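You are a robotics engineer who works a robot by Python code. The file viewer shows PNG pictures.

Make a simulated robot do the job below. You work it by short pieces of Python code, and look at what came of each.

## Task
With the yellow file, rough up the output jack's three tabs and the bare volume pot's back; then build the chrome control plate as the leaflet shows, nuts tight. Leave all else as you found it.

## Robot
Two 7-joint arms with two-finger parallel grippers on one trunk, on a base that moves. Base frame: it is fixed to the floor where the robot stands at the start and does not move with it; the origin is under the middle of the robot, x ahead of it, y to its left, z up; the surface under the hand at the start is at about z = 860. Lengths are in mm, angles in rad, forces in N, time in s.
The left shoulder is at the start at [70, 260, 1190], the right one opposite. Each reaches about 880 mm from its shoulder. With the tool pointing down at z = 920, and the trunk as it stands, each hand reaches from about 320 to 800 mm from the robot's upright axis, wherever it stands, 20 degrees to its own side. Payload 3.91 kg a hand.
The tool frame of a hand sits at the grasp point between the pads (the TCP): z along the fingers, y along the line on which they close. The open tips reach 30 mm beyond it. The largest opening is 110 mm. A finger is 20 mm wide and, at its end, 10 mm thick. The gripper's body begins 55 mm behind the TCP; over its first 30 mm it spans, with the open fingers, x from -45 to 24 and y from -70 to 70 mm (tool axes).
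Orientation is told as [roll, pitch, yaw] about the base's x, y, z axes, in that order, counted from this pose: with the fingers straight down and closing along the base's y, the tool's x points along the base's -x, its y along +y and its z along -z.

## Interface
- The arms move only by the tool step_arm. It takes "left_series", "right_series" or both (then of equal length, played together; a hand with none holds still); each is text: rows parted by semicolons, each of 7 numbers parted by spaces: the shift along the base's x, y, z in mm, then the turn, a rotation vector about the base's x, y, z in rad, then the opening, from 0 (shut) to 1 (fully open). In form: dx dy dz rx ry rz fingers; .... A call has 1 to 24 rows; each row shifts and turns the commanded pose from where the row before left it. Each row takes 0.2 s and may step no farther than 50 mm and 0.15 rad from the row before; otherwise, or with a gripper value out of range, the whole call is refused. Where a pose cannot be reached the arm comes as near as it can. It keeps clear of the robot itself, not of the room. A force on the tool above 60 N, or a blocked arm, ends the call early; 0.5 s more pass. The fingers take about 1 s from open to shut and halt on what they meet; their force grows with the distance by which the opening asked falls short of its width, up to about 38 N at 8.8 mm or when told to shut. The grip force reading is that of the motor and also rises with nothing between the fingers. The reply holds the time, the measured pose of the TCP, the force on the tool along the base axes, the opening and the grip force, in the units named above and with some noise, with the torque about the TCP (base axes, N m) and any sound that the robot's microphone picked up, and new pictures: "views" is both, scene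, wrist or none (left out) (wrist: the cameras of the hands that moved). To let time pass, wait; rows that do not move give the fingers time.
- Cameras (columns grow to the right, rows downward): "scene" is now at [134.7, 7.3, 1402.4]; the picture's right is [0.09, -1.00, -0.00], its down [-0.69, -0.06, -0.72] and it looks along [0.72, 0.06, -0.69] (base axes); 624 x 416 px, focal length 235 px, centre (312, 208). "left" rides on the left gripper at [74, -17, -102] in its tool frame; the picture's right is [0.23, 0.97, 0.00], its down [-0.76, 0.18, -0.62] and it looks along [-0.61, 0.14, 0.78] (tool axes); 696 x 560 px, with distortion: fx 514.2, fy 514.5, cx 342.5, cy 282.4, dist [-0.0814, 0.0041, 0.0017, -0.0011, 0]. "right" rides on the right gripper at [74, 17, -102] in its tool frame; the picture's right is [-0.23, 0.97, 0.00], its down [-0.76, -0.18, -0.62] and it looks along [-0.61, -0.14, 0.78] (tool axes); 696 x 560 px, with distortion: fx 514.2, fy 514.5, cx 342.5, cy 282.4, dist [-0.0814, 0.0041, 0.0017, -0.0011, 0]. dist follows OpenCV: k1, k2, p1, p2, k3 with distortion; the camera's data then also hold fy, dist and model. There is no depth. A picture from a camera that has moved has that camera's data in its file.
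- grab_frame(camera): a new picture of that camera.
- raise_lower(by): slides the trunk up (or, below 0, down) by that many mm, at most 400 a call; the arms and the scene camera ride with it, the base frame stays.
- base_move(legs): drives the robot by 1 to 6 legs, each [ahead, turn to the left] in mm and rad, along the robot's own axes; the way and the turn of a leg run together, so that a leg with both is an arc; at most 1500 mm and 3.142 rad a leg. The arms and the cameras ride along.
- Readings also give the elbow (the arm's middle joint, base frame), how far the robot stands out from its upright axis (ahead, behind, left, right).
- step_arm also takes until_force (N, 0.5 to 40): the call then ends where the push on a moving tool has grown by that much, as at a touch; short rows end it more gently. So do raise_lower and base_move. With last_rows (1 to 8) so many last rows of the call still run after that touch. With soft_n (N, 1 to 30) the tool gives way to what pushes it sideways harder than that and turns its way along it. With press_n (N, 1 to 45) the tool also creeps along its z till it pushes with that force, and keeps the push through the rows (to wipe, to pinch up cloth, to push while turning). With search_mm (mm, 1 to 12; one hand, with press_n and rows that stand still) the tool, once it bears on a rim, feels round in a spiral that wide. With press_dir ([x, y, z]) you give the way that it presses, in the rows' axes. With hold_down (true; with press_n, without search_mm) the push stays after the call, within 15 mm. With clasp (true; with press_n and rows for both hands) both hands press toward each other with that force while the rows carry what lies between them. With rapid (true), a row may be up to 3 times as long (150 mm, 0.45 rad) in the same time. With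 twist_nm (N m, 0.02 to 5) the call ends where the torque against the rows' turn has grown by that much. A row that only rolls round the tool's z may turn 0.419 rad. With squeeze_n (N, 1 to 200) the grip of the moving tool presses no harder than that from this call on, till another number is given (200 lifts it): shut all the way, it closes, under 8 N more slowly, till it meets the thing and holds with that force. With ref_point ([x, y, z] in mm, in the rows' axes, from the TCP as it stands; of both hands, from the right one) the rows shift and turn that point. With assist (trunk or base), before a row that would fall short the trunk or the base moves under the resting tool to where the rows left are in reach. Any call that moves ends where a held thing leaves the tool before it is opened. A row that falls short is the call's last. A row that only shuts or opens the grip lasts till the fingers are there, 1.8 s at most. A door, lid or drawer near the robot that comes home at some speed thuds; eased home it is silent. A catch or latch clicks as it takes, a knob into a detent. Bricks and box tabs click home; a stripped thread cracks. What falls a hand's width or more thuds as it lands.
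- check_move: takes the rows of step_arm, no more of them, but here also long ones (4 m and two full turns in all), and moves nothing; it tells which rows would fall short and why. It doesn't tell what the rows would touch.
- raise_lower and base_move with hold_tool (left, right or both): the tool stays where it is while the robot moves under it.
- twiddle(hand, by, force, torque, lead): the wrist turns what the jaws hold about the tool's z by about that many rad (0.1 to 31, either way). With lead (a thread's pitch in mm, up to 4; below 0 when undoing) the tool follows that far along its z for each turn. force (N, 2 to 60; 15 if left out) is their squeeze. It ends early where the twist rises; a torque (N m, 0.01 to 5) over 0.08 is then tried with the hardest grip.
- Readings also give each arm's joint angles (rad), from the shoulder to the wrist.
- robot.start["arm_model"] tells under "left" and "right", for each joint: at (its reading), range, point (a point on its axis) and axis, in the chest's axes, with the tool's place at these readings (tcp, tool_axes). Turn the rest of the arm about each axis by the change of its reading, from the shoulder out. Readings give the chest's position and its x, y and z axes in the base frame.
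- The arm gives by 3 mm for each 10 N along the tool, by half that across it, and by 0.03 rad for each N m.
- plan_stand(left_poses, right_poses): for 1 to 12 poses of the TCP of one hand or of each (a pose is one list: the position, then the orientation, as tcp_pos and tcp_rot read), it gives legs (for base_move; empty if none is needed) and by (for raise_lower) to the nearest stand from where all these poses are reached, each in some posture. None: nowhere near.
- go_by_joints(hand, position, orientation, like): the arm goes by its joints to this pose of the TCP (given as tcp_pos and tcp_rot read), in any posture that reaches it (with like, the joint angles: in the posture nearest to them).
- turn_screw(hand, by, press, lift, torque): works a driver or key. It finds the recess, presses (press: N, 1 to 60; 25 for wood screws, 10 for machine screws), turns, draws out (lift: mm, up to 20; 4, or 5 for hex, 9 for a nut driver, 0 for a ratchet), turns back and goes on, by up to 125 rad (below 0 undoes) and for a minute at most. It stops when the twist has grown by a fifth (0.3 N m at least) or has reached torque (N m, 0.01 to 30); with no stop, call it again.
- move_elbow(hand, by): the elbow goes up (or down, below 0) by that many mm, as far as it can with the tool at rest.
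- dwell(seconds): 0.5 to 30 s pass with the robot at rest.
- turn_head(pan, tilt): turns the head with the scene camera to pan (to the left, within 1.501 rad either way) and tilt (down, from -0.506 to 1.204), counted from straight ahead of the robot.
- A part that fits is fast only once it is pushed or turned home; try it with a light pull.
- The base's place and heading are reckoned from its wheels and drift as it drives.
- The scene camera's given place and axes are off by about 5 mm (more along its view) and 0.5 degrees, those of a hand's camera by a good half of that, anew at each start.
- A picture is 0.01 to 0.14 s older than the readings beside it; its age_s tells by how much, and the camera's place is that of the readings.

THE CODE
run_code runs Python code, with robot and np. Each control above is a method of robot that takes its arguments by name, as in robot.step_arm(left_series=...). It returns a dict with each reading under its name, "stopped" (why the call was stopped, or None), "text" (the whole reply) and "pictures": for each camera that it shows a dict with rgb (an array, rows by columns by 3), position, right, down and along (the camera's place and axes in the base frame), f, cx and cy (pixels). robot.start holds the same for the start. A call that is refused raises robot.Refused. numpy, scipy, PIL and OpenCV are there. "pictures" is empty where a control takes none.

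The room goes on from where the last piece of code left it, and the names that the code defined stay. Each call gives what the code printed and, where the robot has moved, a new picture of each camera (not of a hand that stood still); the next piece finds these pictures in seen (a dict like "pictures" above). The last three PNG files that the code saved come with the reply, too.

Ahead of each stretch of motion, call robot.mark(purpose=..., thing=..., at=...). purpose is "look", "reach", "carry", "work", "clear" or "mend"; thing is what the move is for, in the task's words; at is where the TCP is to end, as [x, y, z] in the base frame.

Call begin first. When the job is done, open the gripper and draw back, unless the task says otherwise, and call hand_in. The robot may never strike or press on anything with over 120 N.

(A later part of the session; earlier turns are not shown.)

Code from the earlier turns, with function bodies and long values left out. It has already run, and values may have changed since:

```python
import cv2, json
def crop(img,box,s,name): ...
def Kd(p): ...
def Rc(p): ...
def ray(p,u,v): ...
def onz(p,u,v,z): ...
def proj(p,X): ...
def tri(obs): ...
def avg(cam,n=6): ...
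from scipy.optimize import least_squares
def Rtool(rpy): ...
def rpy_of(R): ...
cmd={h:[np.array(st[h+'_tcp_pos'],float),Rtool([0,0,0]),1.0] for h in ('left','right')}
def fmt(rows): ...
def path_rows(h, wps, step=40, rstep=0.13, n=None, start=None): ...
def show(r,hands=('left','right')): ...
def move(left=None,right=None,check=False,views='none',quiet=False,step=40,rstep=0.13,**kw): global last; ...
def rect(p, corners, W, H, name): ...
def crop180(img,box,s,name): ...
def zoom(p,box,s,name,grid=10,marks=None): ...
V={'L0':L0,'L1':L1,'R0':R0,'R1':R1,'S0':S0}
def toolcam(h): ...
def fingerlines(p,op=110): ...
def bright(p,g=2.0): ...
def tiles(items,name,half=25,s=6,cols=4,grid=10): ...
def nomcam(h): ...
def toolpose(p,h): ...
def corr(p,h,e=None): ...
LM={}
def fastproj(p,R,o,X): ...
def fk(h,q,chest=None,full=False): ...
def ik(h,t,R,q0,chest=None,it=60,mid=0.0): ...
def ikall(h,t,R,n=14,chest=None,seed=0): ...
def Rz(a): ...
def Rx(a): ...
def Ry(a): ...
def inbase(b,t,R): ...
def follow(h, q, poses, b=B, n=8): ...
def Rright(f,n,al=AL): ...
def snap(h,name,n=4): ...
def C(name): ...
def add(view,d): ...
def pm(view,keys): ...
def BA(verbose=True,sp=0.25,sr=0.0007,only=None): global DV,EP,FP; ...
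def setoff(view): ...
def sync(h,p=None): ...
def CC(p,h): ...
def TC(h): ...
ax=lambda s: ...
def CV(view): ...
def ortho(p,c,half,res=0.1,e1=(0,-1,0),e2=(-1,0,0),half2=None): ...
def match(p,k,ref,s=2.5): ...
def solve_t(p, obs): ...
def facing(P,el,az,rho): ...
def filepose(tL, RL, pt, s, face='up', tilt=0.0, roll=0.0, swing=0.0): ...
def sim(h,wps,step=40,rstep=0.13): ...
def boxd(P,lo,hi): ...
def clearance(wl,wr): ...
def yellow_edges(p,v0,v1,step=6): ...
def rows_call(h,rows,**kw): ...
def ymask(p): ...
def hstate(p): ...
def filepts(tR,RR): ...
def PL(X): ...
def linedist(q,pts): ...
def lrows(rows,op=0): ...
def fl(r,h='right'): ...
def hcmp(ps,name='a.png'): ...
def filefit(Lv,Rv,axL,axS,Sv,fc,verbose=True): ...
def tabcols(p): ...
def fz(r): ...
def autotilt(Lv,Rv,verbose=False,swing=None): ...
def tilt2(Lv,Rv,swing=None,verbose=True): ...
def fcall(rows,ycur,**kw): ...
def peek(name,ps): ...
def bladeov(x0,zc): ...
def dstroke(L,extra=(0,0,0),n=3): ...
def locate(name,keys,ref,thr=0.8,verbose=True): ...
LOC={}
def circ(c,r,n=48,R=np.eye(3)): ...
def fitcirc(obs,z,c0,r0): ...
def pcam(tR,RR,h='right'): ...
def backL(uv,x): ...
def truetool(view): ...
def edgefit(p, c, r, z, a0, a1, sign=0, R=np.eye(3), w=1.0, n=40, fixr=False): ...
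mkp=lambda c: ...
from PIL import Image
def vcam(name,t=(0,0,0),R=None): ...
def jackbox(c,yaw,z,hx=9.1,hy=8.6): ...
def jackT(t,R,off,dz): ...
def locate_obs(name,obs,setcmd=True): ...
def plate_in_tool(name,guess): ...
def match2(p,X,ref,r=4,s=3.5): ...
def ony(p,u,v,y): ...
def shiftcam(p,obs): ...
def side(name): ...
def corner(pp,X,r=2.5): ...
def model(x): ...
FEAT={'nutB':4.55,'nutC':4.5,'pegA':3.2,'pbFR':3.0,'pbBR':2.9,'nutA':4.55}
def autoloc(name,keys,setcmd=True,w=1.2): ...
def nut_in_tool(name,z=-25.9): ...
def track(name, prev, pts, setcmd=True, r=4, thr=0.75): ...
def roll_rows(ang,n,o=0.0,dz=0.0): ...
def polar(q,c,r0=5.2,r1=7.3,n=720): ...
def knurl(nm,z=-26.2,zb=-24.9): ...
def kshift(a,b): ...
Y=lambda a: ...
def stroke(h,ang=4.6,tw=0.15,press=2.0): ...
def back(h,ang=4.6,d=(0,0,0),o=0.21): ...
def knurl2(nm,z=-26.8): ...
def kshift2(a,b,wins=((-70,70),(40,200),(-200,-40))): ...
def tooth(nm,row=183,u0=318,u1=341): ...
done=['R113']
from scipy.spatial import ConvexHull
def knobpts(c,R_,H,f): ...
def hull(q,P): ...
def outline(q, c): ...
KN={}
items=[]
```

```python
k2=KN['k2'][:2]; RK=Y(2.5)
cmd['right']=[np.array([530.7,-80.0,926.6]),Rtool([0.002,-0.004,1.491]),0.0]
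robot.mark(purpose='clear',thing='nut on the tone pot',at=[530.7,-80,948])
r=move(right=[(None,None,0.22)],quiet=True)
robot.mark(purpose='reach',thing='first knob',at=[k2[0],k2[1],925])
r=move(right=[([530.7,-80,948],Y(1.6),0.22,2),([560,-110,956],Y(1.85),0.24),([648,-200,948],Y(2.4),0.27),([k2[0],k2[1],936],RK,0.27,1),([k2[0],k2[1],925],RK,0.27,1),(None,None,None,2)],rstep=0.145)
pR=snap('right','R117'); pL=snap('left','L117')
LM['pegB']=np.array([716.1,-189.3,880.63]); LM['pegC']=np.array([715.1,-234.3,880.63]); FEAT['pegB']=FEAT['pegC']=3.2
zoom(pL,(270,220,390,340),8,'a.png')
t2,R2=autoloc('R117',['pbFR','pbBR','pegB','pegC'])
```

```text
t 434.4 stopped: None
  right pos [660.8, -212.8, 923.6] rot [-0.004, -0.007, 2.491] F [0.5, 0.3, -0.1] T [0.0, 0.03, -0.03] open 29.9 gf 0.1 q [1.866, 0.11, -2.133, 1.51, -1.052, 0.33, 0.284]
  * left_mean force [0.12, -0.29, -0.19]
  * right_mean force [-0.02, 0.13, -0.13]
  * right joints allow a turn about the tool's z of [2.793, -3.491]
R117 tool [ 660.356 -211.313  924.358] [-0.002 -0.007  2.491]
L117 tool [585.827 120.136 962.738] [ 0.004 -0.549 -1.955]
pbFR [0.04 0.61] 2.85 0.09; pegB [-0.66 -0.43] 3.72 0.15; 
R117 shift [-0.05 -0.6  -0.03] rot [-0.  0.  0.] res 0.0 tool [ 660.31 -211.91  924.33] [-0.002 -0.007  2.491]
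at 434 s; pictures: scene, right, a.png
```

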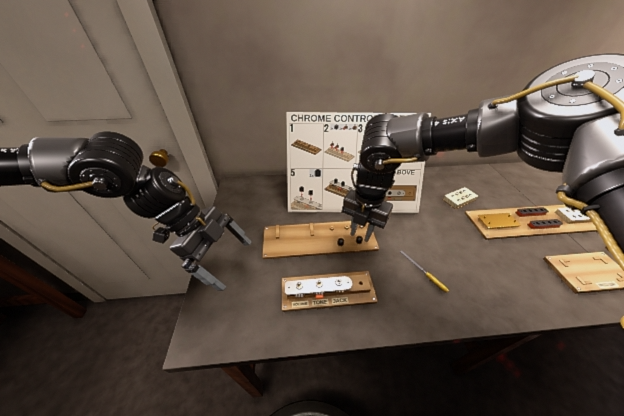

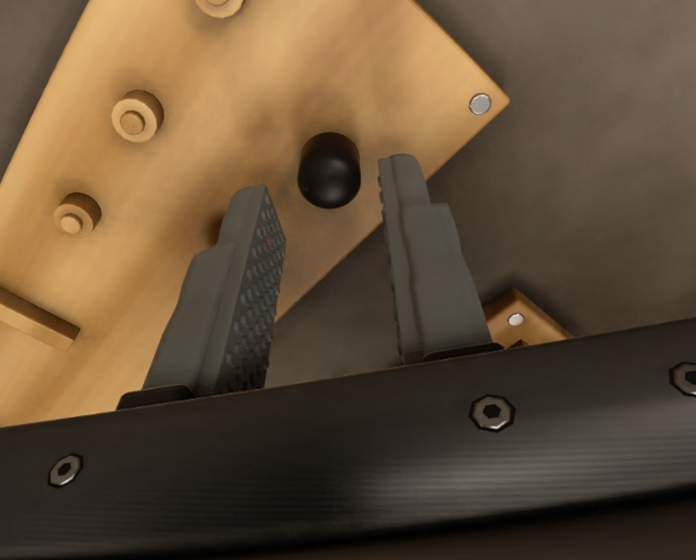

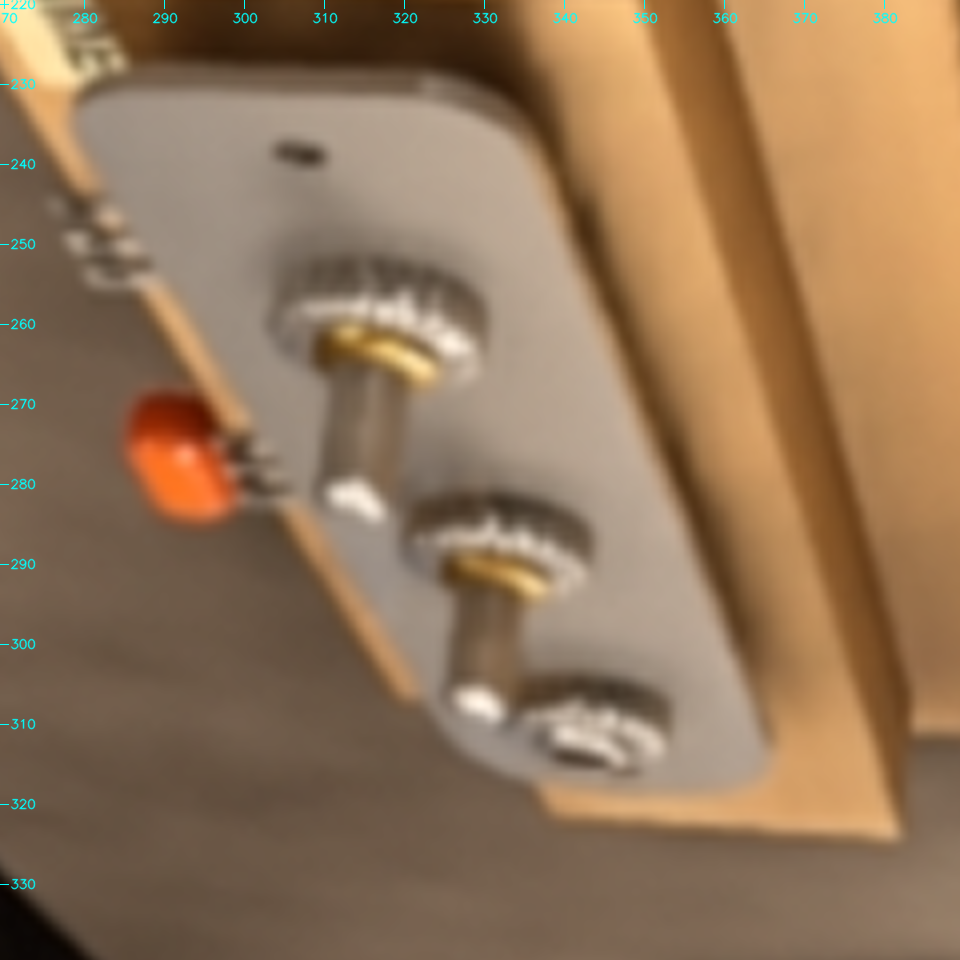

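```python
p=C('R117'); ks=('pbFR','pegA','pegB','jigBR')
tiles([(p,proj(p,LM[k])[0],[proj(p,LM[k])]) for k in ks],'a.png',half=16,s=9,cols=4)
for k in ks: print(k,proj(p,LM[k]))
print('pegB from L75/76',[edgefit(LOC[n],LM['pegB'],3.2,880.63,0,360,w=0.8) for n in ('L75','L76','L77')])
```

```text
pbFR [[481.317 102.474]]
pegA [[ 67.419 224.279]]
pegB [[129.334 122.281]]
jigBR [[516.044 318.133]]
pegB from L75/76 [(array([ 716.231, -189.348]), np.float64(3.282653167465845), np.float64(0.07618114494548922)), (array([ 716.139, -189.308]), np.float64(3.285159237322573), np.float64(0.08636254825350666)), (array([ 716.015, -189.311]), np.float64(3.274122193946601), np.float64(0.077515459883025))]
at 434 s; pictures: a.png
```

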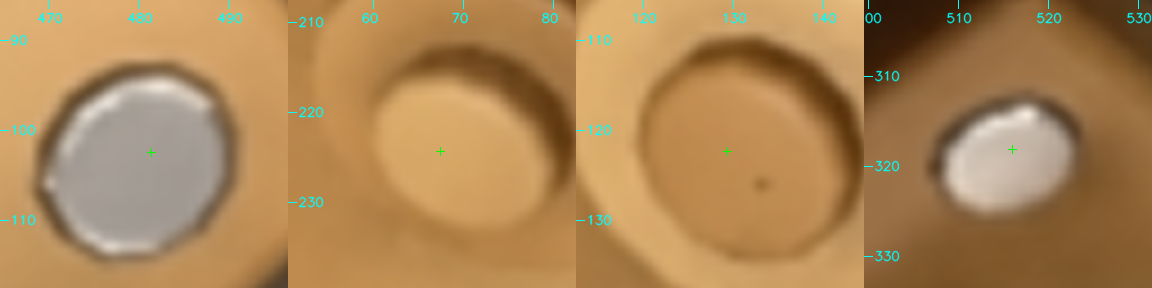

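```python
t2,R2=locate_obs('R117',{'pbFR':(479.7,103.8),'pegA':(69.9,224.4),'pegB':(130.8,123.2),'jigBR':(515.6,319.2)})
def fitknob(views,c,size=None):
    c=np.array(c,float)
    for it in range(3):
        O={v:outline(LOC[v],c) for v in views}
        def res(x):
            s=size if size is not None else x[2:]
            out=[]
            for v in views:
                E=hull(LOC[v],knobpts(x[:2],*s))[1]; out.append((O[v]@E[:,:2].T+E[:,2]).max(1))
            return np.concatenate(out)
        f=least_squares(res,c if size is not None else np.r_[c,9.1,18,3],loss='cauchy',f_scale=0.6); c=f.x[:2]
    print(f.x.round(2),np.median(np.abs(f.fun)).round(2)); return f.x
x=fitknob(['R117','L63','L64','L54','L55','L75','L76'],k2); KS=x[2:]
kk=fitknob(['R117'],k2,KS)
U,_=hull(LOC['R117'],knobpts(kk,*KS)); zoom(bright(LOC['R117'],1.8),(280,120,380,220),7,'a.png',marks=[np.vstack([U,U[:1]])])
k2=0.5*(kk+x[:2])
robot.mark(purpose='reach',thing='first knob',at=[k2[0],k2[1],906])
r=move(right=[([k2[0]-0.3,k2[1]+0.3,906.5],RK,None,3),(None,None,None,2)])
pR=snap('right','R118')
t2,R2=track('R118','R117',ks,r=5)
print('axis',t2+R2@[0,0,27],'knob',fitknob(['R118'],k2,KS))
```

```text
R117 shift [ 0.43 -0.58  0.86] rot [ 0.1 -3.1 -0.4] res 0.7 tool [ 660.63 -211.9   925.23] [-0.004 -0.005  2.491]
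[ 661.82 -212.85    9.05   17.83    3.23] 0.42
[ 661.74 -212.52] 0.35
t 435.5 stopped: None
  right pos [661.7, -213.8, 907.2] rot [0.0, 0.004, 2.499] F [0.0, 0.5, 0.0] T [0.02, 0.0, -0.02] open 29.9 gf 0.0 q [1.834, 0.101, -2.149, 1.494, -1.04, 0.297, 0.269]
  * left_mean force [-0.28, -0.36, 0.23]
  * right_mean force [0.36, -0.14, -0.35]
  * right joints allow a turn about the tool's z of [2.793, -3.491]
R118 tool [ 662.683 -213.278  905.879] [0.001 0.003 2.498]
pbFR [0.1 0.5] 0.95; pegA [-0.4 -0.7] 0.99; pegB [-0.4 -0.4] 0.98; jigBR [1.3 3.1] 0.13; 
R118 shift [ 0.35 -0.5   1.15] rot [ 0.1 -0.4  1.3] res 0.4 tool [ 663.05 -213.82  907.02] [0.001 0.003 2.499]
[ 661.76 -212.42] 0.46
axis [ 663.104 -213.882  880.022] knob [ 661.764 -212.417]
at 436 s; pictures: scene, right, a.png
```

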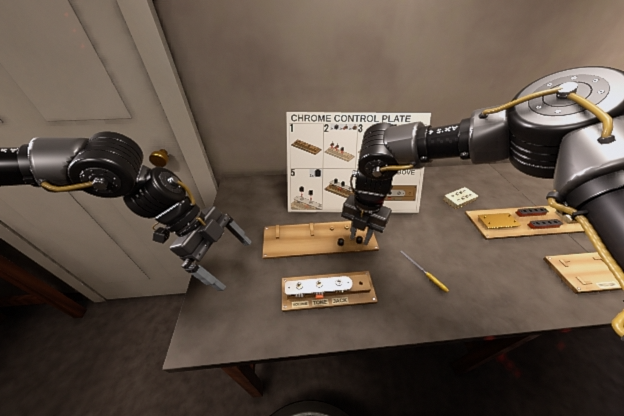

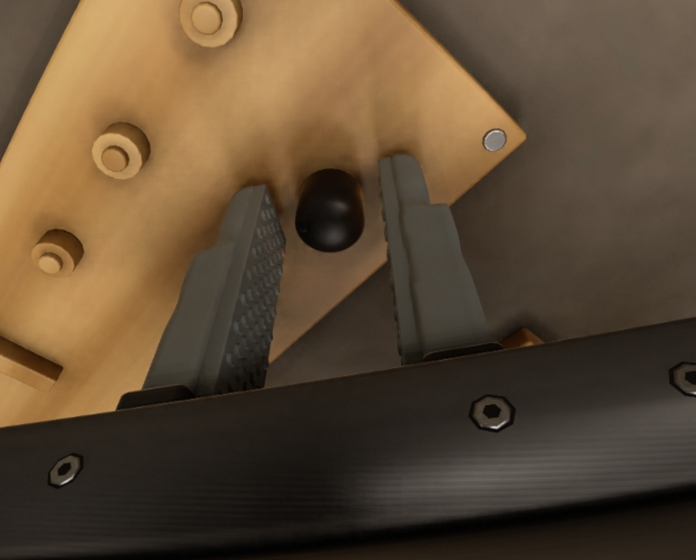

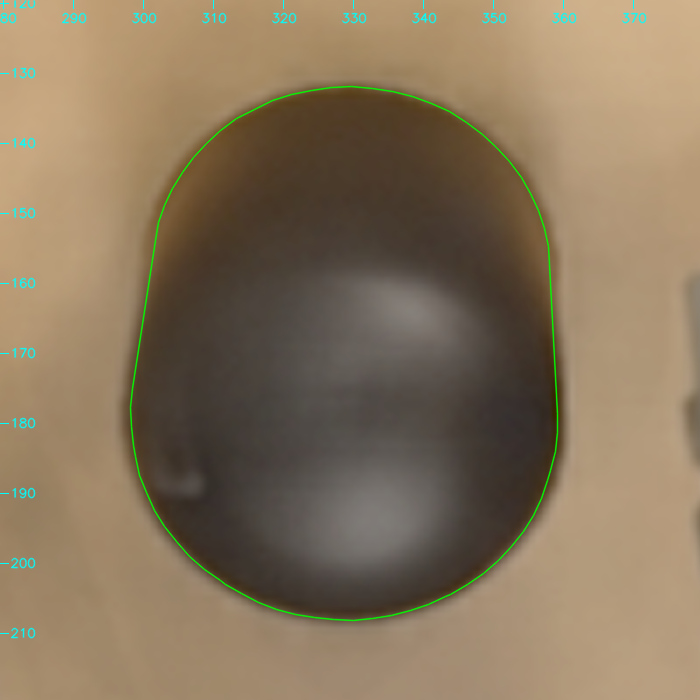

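```python
r=rows_call('right',[[-0.9,0.9,-0.8,0,0,0,0.27],[0,0,0,0,0,0,0.27],[0,0,0,0,0,0,0.27],[0,0,0,0,0,0,0.0]])
pR=snap('right','R119')
t2,R2=track('R119','R117',('pbFR','pegA','pegB'),r=5); cmd['right'][2]=0.0
def knob_in_tool(name,zb):
    # fit only the free ends of the outline (towards and away from the camera)
    q=vcam(name,t=(0,0,870+zb)); c=np.zeros(2)
    for it in range(3):
        O=outline(q,c); u0=proj(q,[c[0],c[1],879])[0]; O=O[np.abs(O[:,0]-u0[0])<20]
        def res(x):
            E=hull(q,knobpts(x,*KS))[1]; return (O@E[:,:2].T+E[:,2]).max(1)
        f=least_squares(res,c,loss='cauchy',f_scale=0.6); c=f.x
    print('knob in hand',c.round(2),len(O),np.median(np.abs(f.fun)).round(2))
    U,_=hull(q,knobpts(c,*KS)); return q,c,U
zb=t2[2]-870; q,ck,U=knob_in_tool('R119',zb); print(zb)
zoom(bright(q,1.8),(280,155,380,265),7,'a.png',marks=[np.vstack([U,U[:1]])])
```

```text
t 436.6 stopped: None
  right pos [662.8, -212.9, 904.6] rot [0.0, 0.004, 2.501] F [-0.1, -0.3, 0.1] T [-0.02, -0.01, -0.03] open 17.9 gf 38.0 q [1.833, 0.101, -2.149, 1.497, -1.04, 0.295, 0.272]
  * left_mean force [0.2, -0.01, 0.11]
  * right_mean force [0.09, 0.29, 0.24]
  * right joints allow a turn about the tool's z of [2.793, -3.491]
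R119 tool [ 662.073 -213.266  905.374] [0.001 0.006 2.5  ]
pbFR [ 0.5 -0.2] 0.95; pegA [-0.4 -1.5] 0.99; pegB [-0.3 -1. ] 0.98; 
R119 shift [0.21 0.05 1.42] rot [ 0.  -0.1 -0.1] res 0.2 tool [ 662.28 -213.21  906.79] [0.001 0.006 2.5  ]
knob in hand [-1.19  0.04] 24 0.2
36.78616695194819
at 437 s; pictures: scene, right, a.png
```

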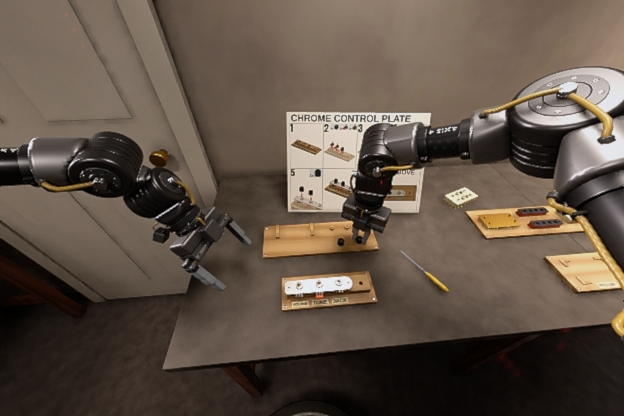

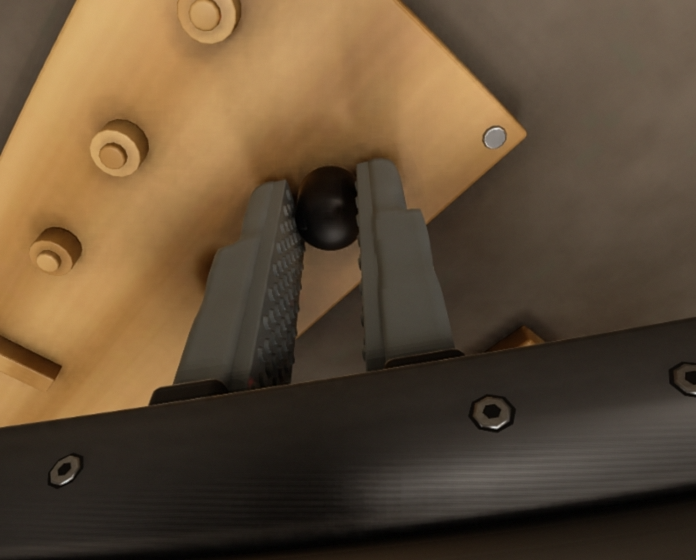

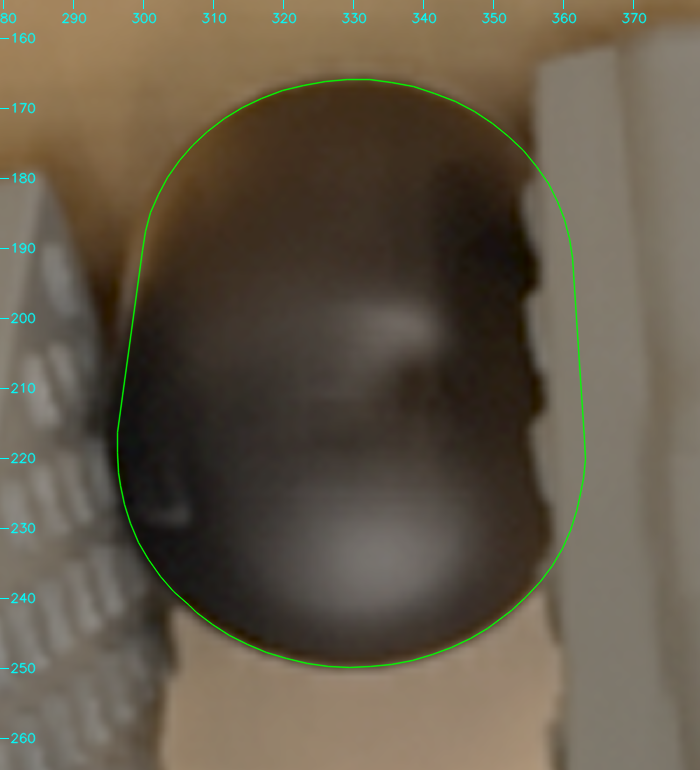

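```python
kT=np.array([-1.2,-0.04,36.8]); RS0=Y(3.05)
TS=np.array([530.7,-80.0,912.4]); tgt=TS-RS0@kT
robot.mark(purpose='carry',thing='first knob',at=[tgt[0],tgt[1],939])
r=move(right=[([662,-213,925],None,None,2),([640,-192,955],Y(2.62),None,1),([544,-93,964],Y(3.0),None,4),([tgt[0],tgt[1],960],RS0,None,1),([tgt[0],tgt[1],953],RS0,None,1),(None,None,None,2)])
pR=snap('right','R120'); pL=snap('left','L120')
p=C('R120'); ks=('jigBL','jigFR','hole','volS','blkBL','jigBR')
tiles([(p,proj(p,LM[k])[0],[proj(p,LM[k])]) for k in ks],'a.png',half=20,s=8,cols=3)
for k in ks: print(k,proj(p,LM[k]))
zoom(bright(pL,1.5),(290,270,370,350),9,'b.png')
```

```text
t 439.4 stopped: None
  right pos [532.3, -79.5, 951.0] rot [0.003, -0.008, 3.052] F [-0.2, 0.2, -0.6] T [0.0, 0.01, -0.02] open 17.8 gf 38.6 q [1.97, -0.089, -1.969, 1.916, -1.035, 0.246, 0.309]
  * left_mean force [0.1, 0.15, 0.07]
  * right_mean force [-0.27, -0.1, -0.18]
  * right joints allow a turn about the tool's z of [2.793, -3.316]
R120 tool [532.198 -78.729 951.985] [ 0.003 -0.009  3.051]
L120 tool [585.916 120.135 962.647] [ 0.004 -0.549 -1.955]
jigBL [[ 93.889 115.564]]
jigFR [[683.999 123.528]]
hole [[637.65   67.693]]
volS [[196.033 228.047]]
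blkBL [[107.554 156.374]]
jigBR [[695.564 -71.296]]
at 439 s; pictures: scene, right, a.png, b.png
```

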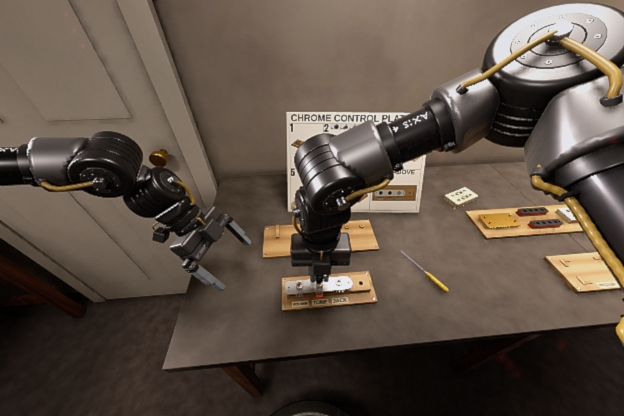

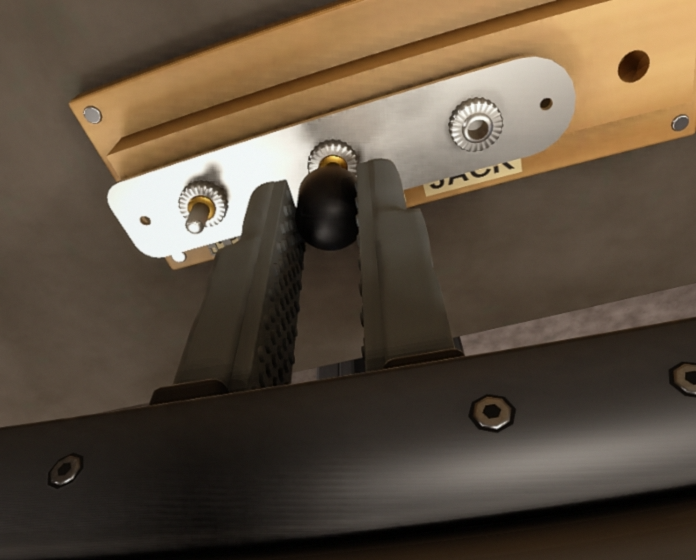

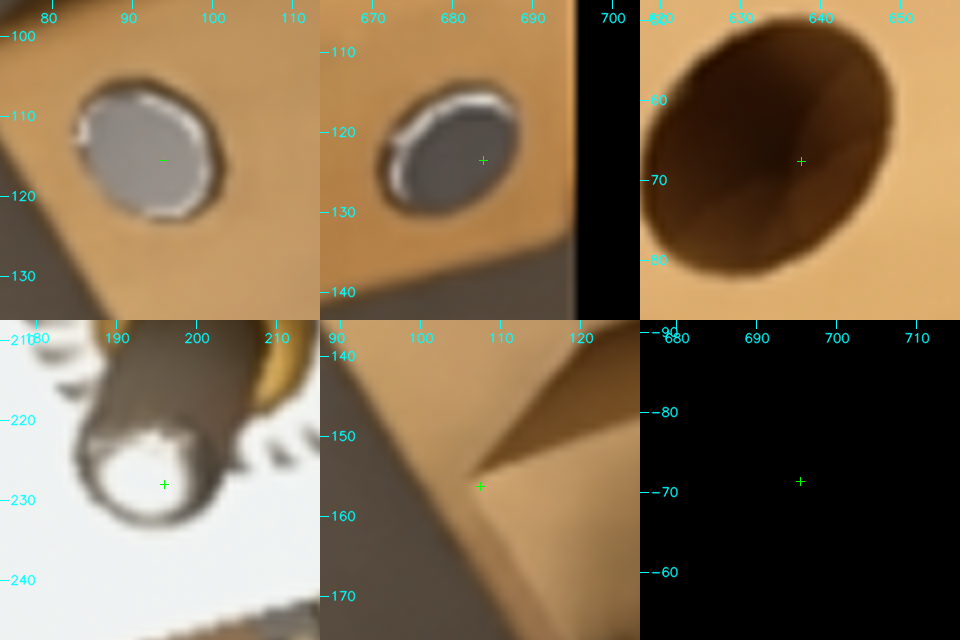

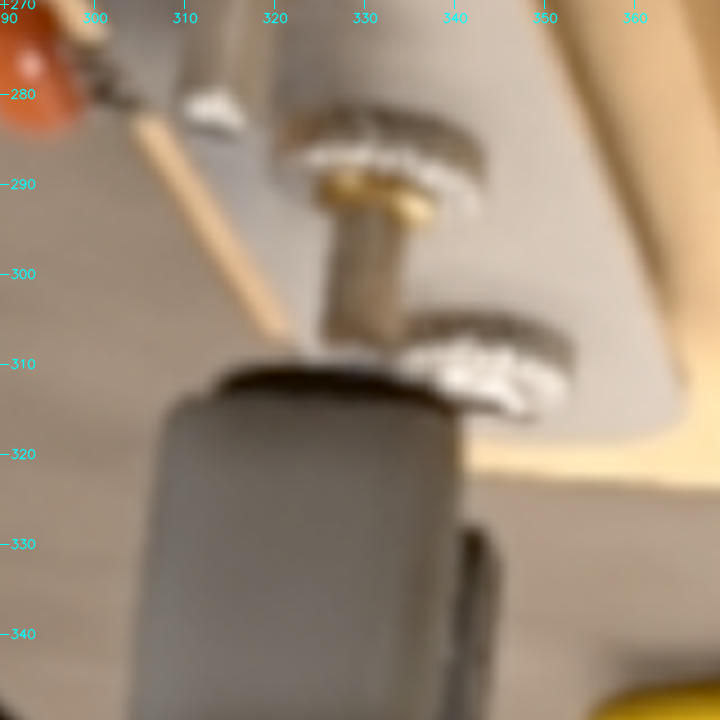

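```python
t2,R2=locate_obs('R120',{'jigBL':(91.9,114.5),'jigFR':(679.7,122.3),'hole':(633.5,66.0),'blkBL':(106.0,155.1)})
tR,RR=t2,R2
track('R106','R120',('jigBL','hole','blkBL','jigFR'),r=6,setcmd=False)
items=[]
for nm,k in (('R106','toneS'),('R106','volS'),('R114','toneS'),('R113','volS'),('R114','jigFL'),('R114','jigBL'),('R114','labBL'),('R114','labBR')):
    q=LOC.get(nm) or C(nm); uv=proj(q,LM[k])[0]; print(nm,k,uv); items.append((bright(q,1.2),uv,[uv]))
tiles(items,'a.png',half=18,s=8,cols=4)
```

```text
R120 shift [-0.38 -0.91  1.01] rot [-0.8  0.1  0. ] res 0.4 tool [531.82 -79.58 952.98] [ 0.003 -0.009  3.051]
jigBL [-1.3 -0.6] 0.9; hole [-1.1  0.1] 1.0; blkBL [-1.1 -0.9] 0.98; 
R106 shift [1.42 0.33 0.67] rot [-0.   0.   0.2] res 0.4 tool [530.69 -80.12 927.04] [ 0.    -0.008 -3.043]
R106 toneS [327.196 232.395]
R106 volS [156.382 248.824]
R114 toneS [328.271 231.675]
R113 volS [336.068 356.025]
R114 jigFL [466.725 316.749]
R114 jigBL [311.917 349.406]
R114 labBL [452.642 182.003]
R114 labBR [431.02   69.181]
at 439 s; pictures: a.png
```

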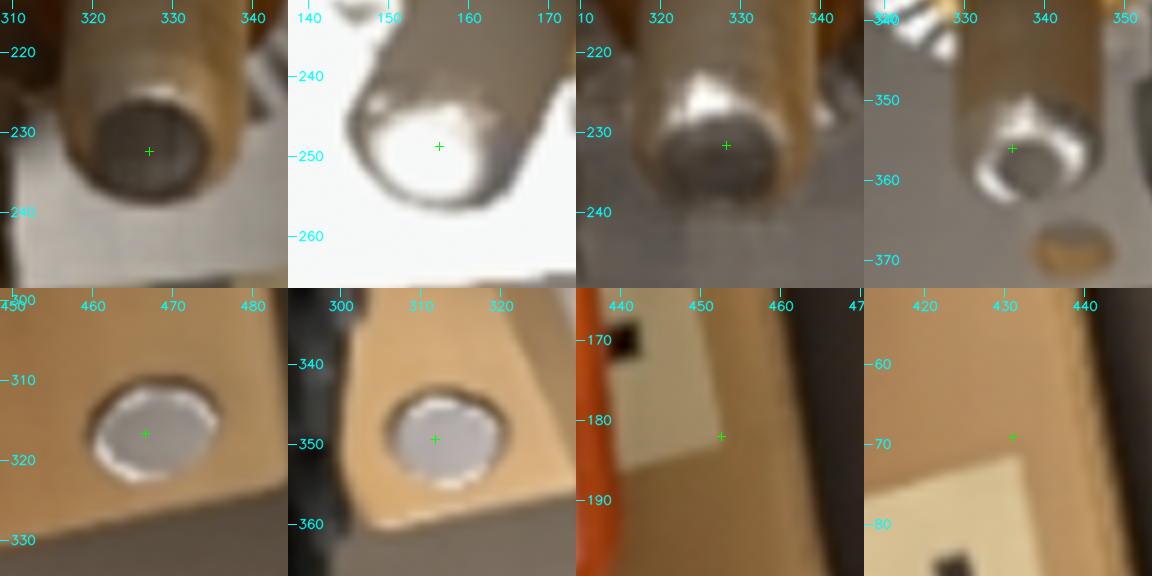

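```python
locate_obs('R114',{'jigFL':(467.8,316.8),'jigBL':(313.3,349.6),'labBL':(452.7,183.2),'labBR':(432.1,71.3)},setcmd=False)
TS,e=tri([(LOC['R106'],327.3,232.0),(LOC['R114'],327.6,233.7)]); print('tone',TS,e)
VS,e=tri([(LOC['R106'],155.0,249.9),(LOC['R120'],193.2,226.6),(LOC['R98'],395.5,37.5)]); print('vol',VS,e)
print('vol on z',onz(LOC['R106'],155.0,249.9,TS[2]),onz(LOC['R120'],193.2,226.6,TS[2]),onz(LOC['R98'],395.5,37.5,TS[2]))
q,ck,U=knob_in_tool('R120',36.8)
kb=tR+RR@kT; print('knob bottom',kb)
q=LOC['R120']
zoom(bright(q,1.3),(290,130,375,260),7,'a.png',marks=[proj(q,circ([TS[0],TS[1],901.5],4.7)),proj(q,circ([TS[0],TS[1],900.5],7.6)),proj(q,circ(kb,9.05))])
```

```text
R114 shift [ 0.23 -0.89  0.68] rot [ 0.1  0.1 -0.6] res 0.7 tool [530.99 -80.27 926.9 ] [ 0.002 -0.005  1.492]
tone [531.058 -80.073 913.065] [array([ 0.3, -0.3]), array([0.3, 0.3])]
vol [531.498 -33.845 912.674] [array([ 0.5, -0.2]), array([-0.2,  0.4]), array([ 0.3, -0.1])]
vol on z [531.702 -33.884 913.065] [531.795 -34.159 913.065] [531.366 -33.837 913.065]
knob in hand [-1.17  0.09] 23 0.21
knob bottom [530.308 -79.525 916.191]
at 439 s; pictures: a.png
```

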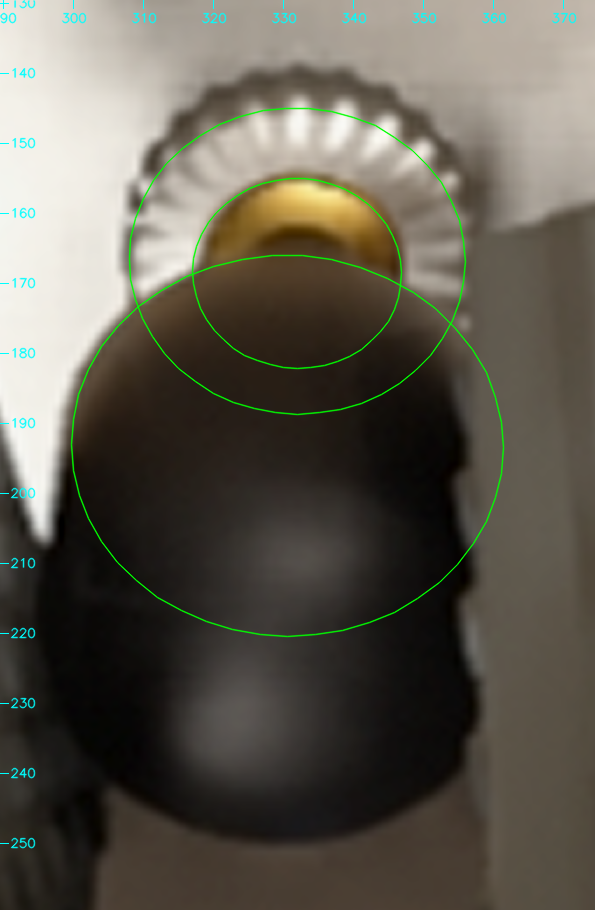

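```python
rows=[[0.35,-0.45,-1.0,0,-0.006,0,0],[0,0,-1,0,0,0,0]]+[[0,0,-0.8,0,0,0,0]]*16
r=rows_call('right',rows,until_force=5)
pR=snap('right','R121'); pL=snap('left','L121')
t2,R2=track('R121','R120',('jigBL','hole','blkBL','jigFR'),r=6)
print('knob bottom',t2+R2@kT); q,ck,U=knob_in_tool('R121',36.8)
zoom(bright(pL,1.5),(290,270,370,350),9,'b.png')
```

```text
t 443.7 stopped: stopped in row 18 (right hand): the force on the tool changed by as much as was asked; the commanded pose now lies on the row's line, as far along as the tool got
  right pos [531.7, -80.1, 938.8] rot [0.0, 0.001, 3.051] F [1.0, -0.1, 0.1] T [0.03, -0.04, 0.0] open 17.8 gf 38.0 q [1.944, -0.094, -1.984, 1.915, -1.031, 0.208, 0.309]
  * right joints allow a turn about the tool's z of [2.793, -3.316]
  * heard snap
  * stopped in row 18 (right hand) the force on the tool changed by as much as was asked; the commanded pose now lies on the row's line, as far along as the tool got
R121 tool [531.033 -80.663 939.805] [ 0.002 -0.001  3.05 ]
L121 tool [585.708 120.041 962.737] [ 0.004 -0.549 -1.955]
jigBL [-1.  -0.3] 0.95; hole [-1.2 -0.4] 1.0; blkBL [-0.9 -1. ] 0.98; 
R121 shift [1.12 0.5  0.19] rot [0.2 0.1 0.9] res 0.9 tool [532.18 -80.19 939.99] [ 0.002 -0.001  3.05 ]
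knob bottom [530.957 -80.105 903.193]
knob in hand [ 0.43 -0.46] 22 2.55
at 444 s; pictures: scene, right, b.png
```

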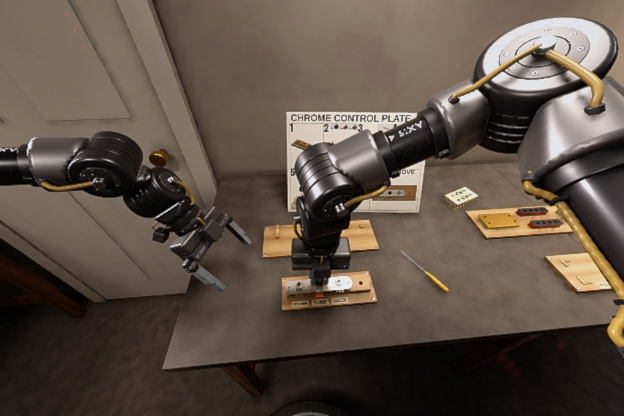

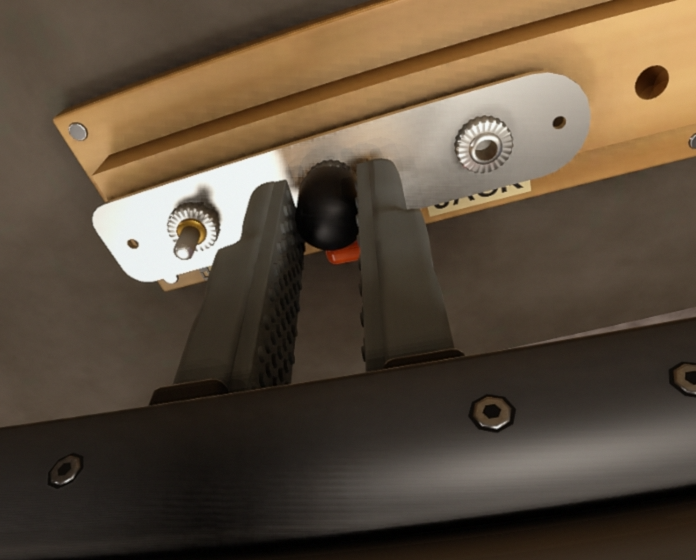

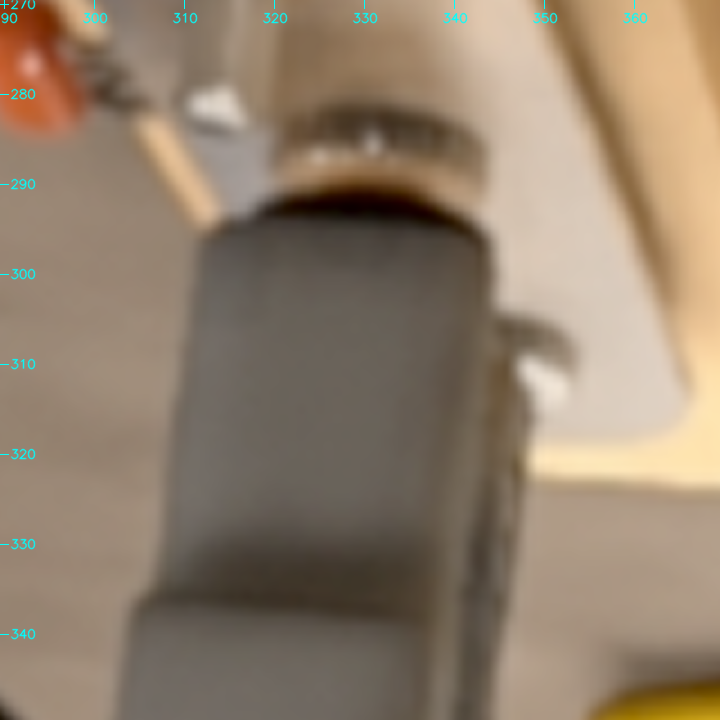

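```python
robot.mark(purpose='work',thing='knob on the tone pot',at=[532,-80,938.5])
r=rows_call('right',[[0,0,0,0,0,0,0]]*7,press_n=16)
pR=snap('right','R122'); pL=snap('left','L122')
t2,R2=track('R122','R120',('jigBL','hole','blkBL','jigFR'),r=6)
print('knob bottom',t2+R2@kT)
Image.fromarray(np.hstack([zoom(bright(V[n],1.5),(300,270,360,320),9,None) for n in ('L121','L122')])).save('b.png')
Image.fromarray(np.hstack([zoom(bright(V[n],1.6),(285,150,375,265),6,None) for n in ('R121','R122')])).save('a.png')
```

```text
t 445.3 stopped: None
  right pos [531.6, -80.2, 938.6] rot [0.0, 0.003, 3.051] F [-0.5, -1.8, 16.2] T [0.03, 0.02, 0.0] open 17.8 gf 38.3 q [1.943, -0.094, -1.984, 1.913, -1.033, 0.204, 0.307]
  * left_mean force [0.01, 0.02, 0.14]
  * right_mean force [-0.07, -1.94, 14.19]
  * right joints allow a turn about the tool's z of [2.793, -3.316]
R122 tool [531.335 -79.251 937.971] [0.002 0.003 3.05 ]
L122 tool [582.619 118.37  963.561] [ 0.003 -0.548 -1.954]
jigBL [-0.2 -0. ] 0.94; hole [0.1 1.8] 1.0; blkBL [ 0.1 -0.8] 0.98; 
R122 shift [ 0.64 -0.85  1.87] rot [-0.   0.1  0.9] res 0.9 tool [532.   -80.12 939.85] [0.002 0.003 3.051]
knob bottom [530.891 -80.056 903.044]
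at 445 s; pictures: scene, b.png, a.png
```

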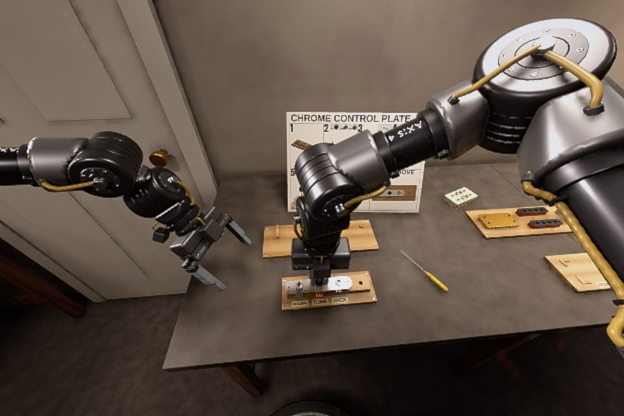

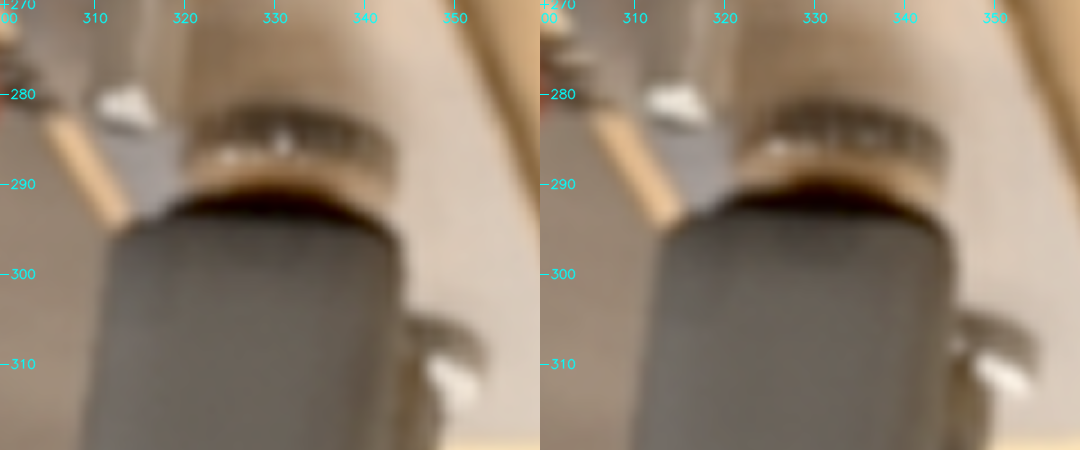

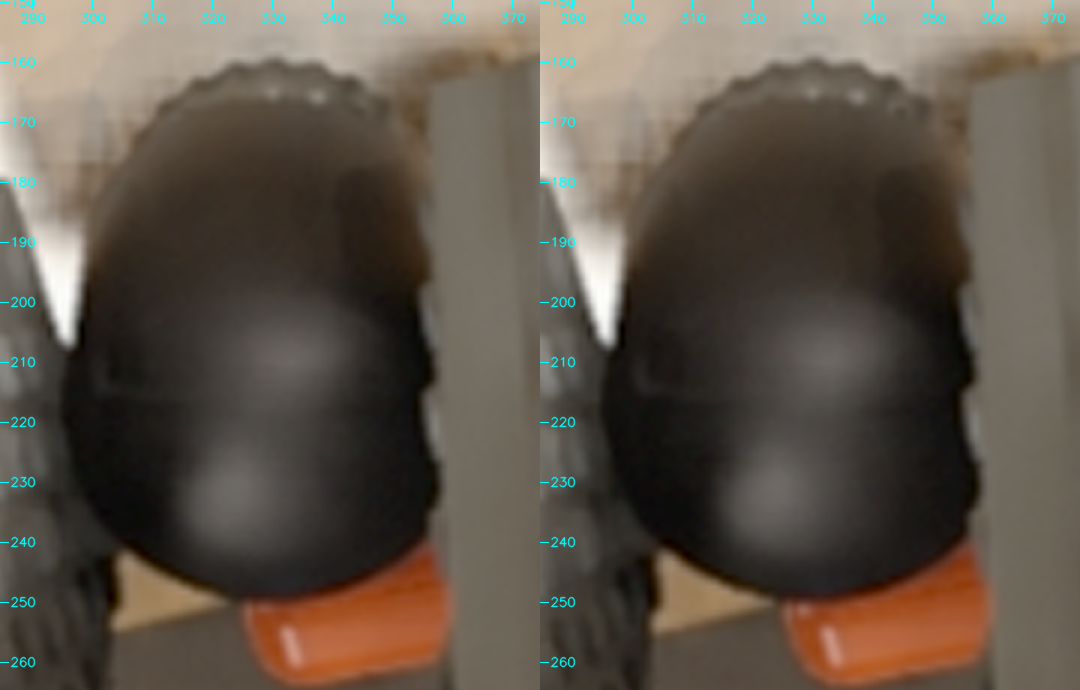

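```python
r=robot.dwell(seconds=0.5); print(r['right_mean force'],r['right_tcp_pos'])
```

```text
[-0.3, -2.05, 15.99] [531.6, -80.2, 938.6]
at 446 s; pictures: scene
```

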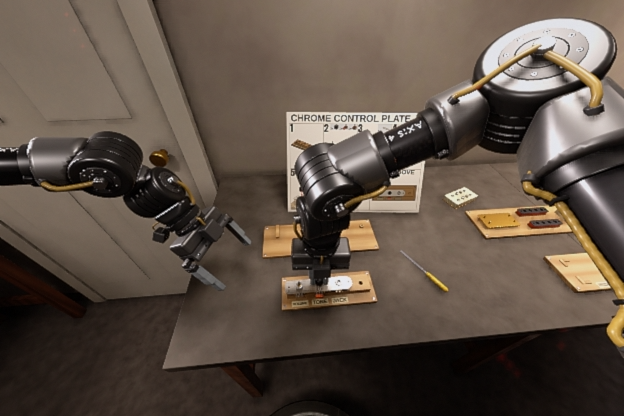

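```python
r=rows_call('right',[[0,0,2.5,0,0,0,0],[0,0,2.3,0,0,0,0],[0,0,1.5,0,0,0,0]]+[[0,0,0,0,0,0,0]]*3)
pR=snap('right','R123'); pL=snap('left','L123')
t2,R2=track('R123','R120',('jigBL','hole','blkBL','jigFR'),r=6)
print('knob bottom',t2+R2@kT)
Image.fromarray(np.hstack([zoom(bright(V[n],1.3),(270,215,370,325),6,None) for n in ('L121','L123')])).save('b.png')
Image.fromarray(np.hstack([zoom(bright(V[n],1.6),(285,150,375,265),6,None) for n in ('R122','R123')])).save('a.png')
```

```text
t 447.1 stopped: None
  right pos [531.8, -80.2, 938.8] rot [0.0, -0.001, 3.051] F [-1.1, 0.0, -0.1] T [0.05, 0.01, 0.0] open 17.8 gf 37.8 q [1.943, -0.094, -1.983, 1.915, -1.033, 0.208, 0.307]
  * left_mean force [0.0, -0.11, -0.01]
  * right_mean force [-0.3, -0.39, 0.41]
  * right joints allow a turn about the tool's z of [2.793, -3.316]
R123 tool [530.855 -80.767 939.136] [ 0.001 -0.001  3.052]
L123 tool [584.478 119.387 963.476] [ 0.003 -0.547 -1.952]
jigBL [-1.2 -0.7] 0.94; hole [-0.8 -0.2] 1.0; blkBL [-1.1 -1.5] 0.98; 
R123 shift [1.25 0.57 0.74] rot [-0.4  0.1 -0.6] res 1.2 tool [532.1  -80.16 939.88] [ 0.002 -0.001  3.051]
knob bottom [530.87  -80.07  903.085]
at 447 s; pictures: scene, b.png, a.png
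```

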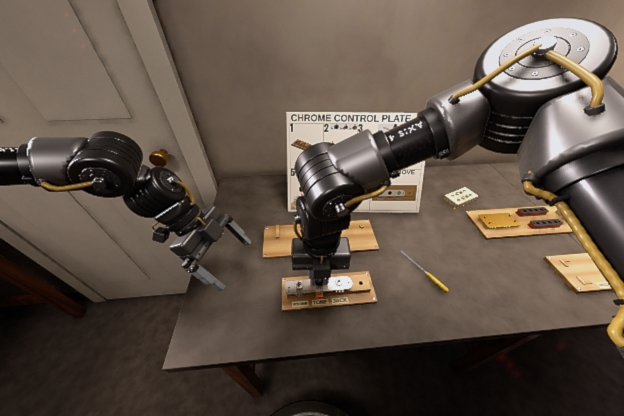

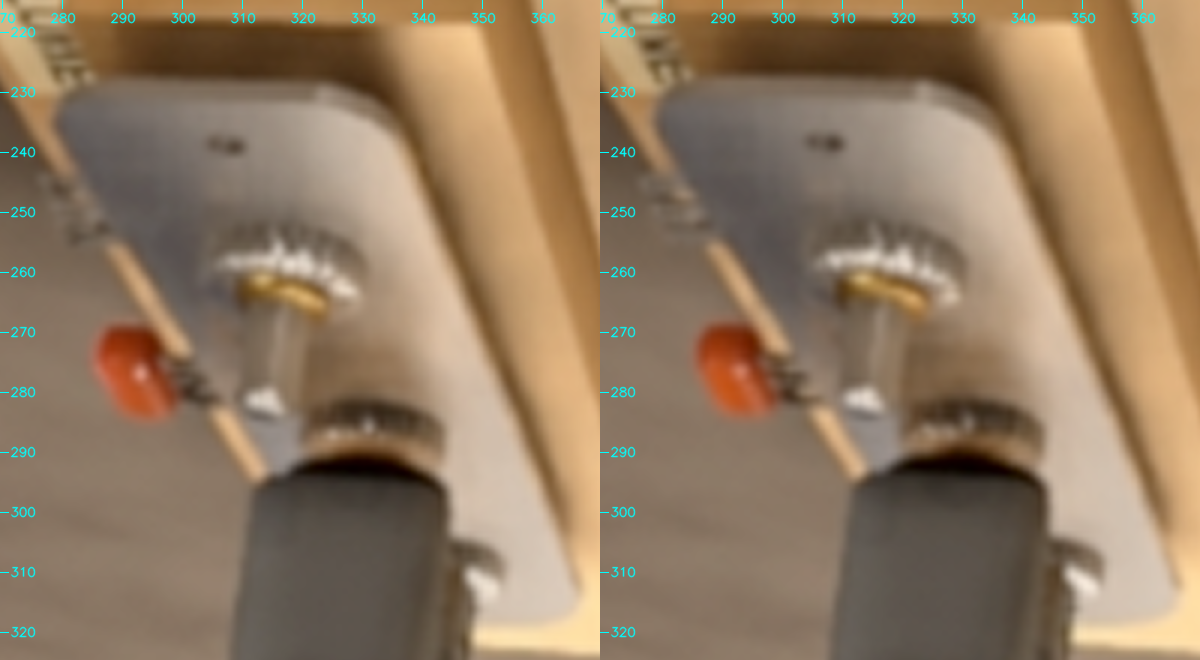

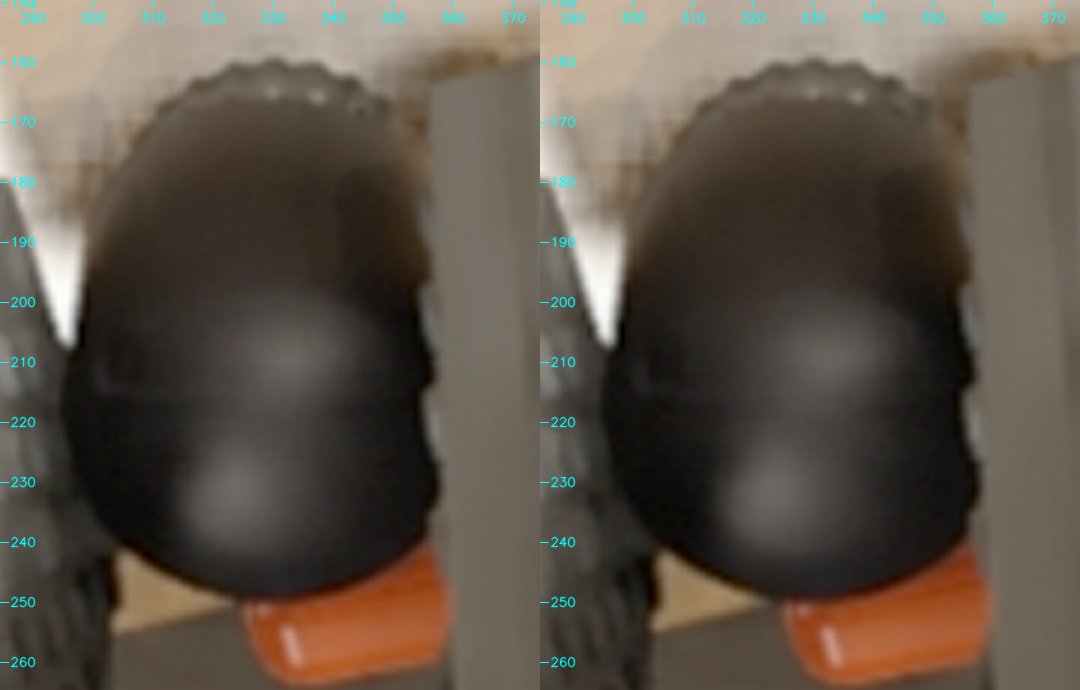

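```python
r=rows_call('right',[[0,0,1.8,0,0,0,0]]+[[0,0,0,0,0,0,0]]*3)
pR=snap('right','R124'); pL=snap('left','L124')
t2,R2=track('R124','R120',('jigBL','hole','blkBL','jigFR'),r=6)
print('knob bottom',t2+R2@kT)
Image.fromarray(np.hstack([zoom(bright(V[n],1.3),(270,215,370,325),6,None) for n in ('L123','L124')])).save('b.png')
Image.fromarray(np.hstack([zoom(bright(V[n],1.6),(285,150,375,265),6,None) for n in ('R123','R124')])).save('a.png')
```

```text
t 448.0 stopped: None
  right pos [531.6, -80.5, 940.0] rot [0.002, -0.001, 3.051] F [-0.4, 0.1, -1.6] T [-0.03, 0.03, 0.02] open 17.8 gf 38.1 q [1.946, -0.094, -1.979, 1.915, -1.035, 0.211, 0.309]
  * left_mean force [-0.27, 0.37, 0.08]
  * right_mean force [-0.6, 0.47, -1.15]
  * right joints allow a turn about the tool's z of [2.793, -3.316]
R124 tool [530.111 -80.395 940.414] [ 0.004 -0.001  3.052]
L124 tool [584.564 119.491 963.275] [ 0.003 -0.547 -1.952]
jigBL [-2.1 -0.9] 0.95; hole [-1.5  0.1] 1.0; blkBL [-1.9 -1.5] 0.99; 
R124 shift [2.18 0.47 1.14] rot [-0.4  0.1 -0.9] res 0.8 tool [532.28 -79.88 941.57] [ 0.004 -0.001  3.051]
knob bottom [531.037 -79.877 904.768]
at 448 s; pictures: scene, b.png, a.png
```

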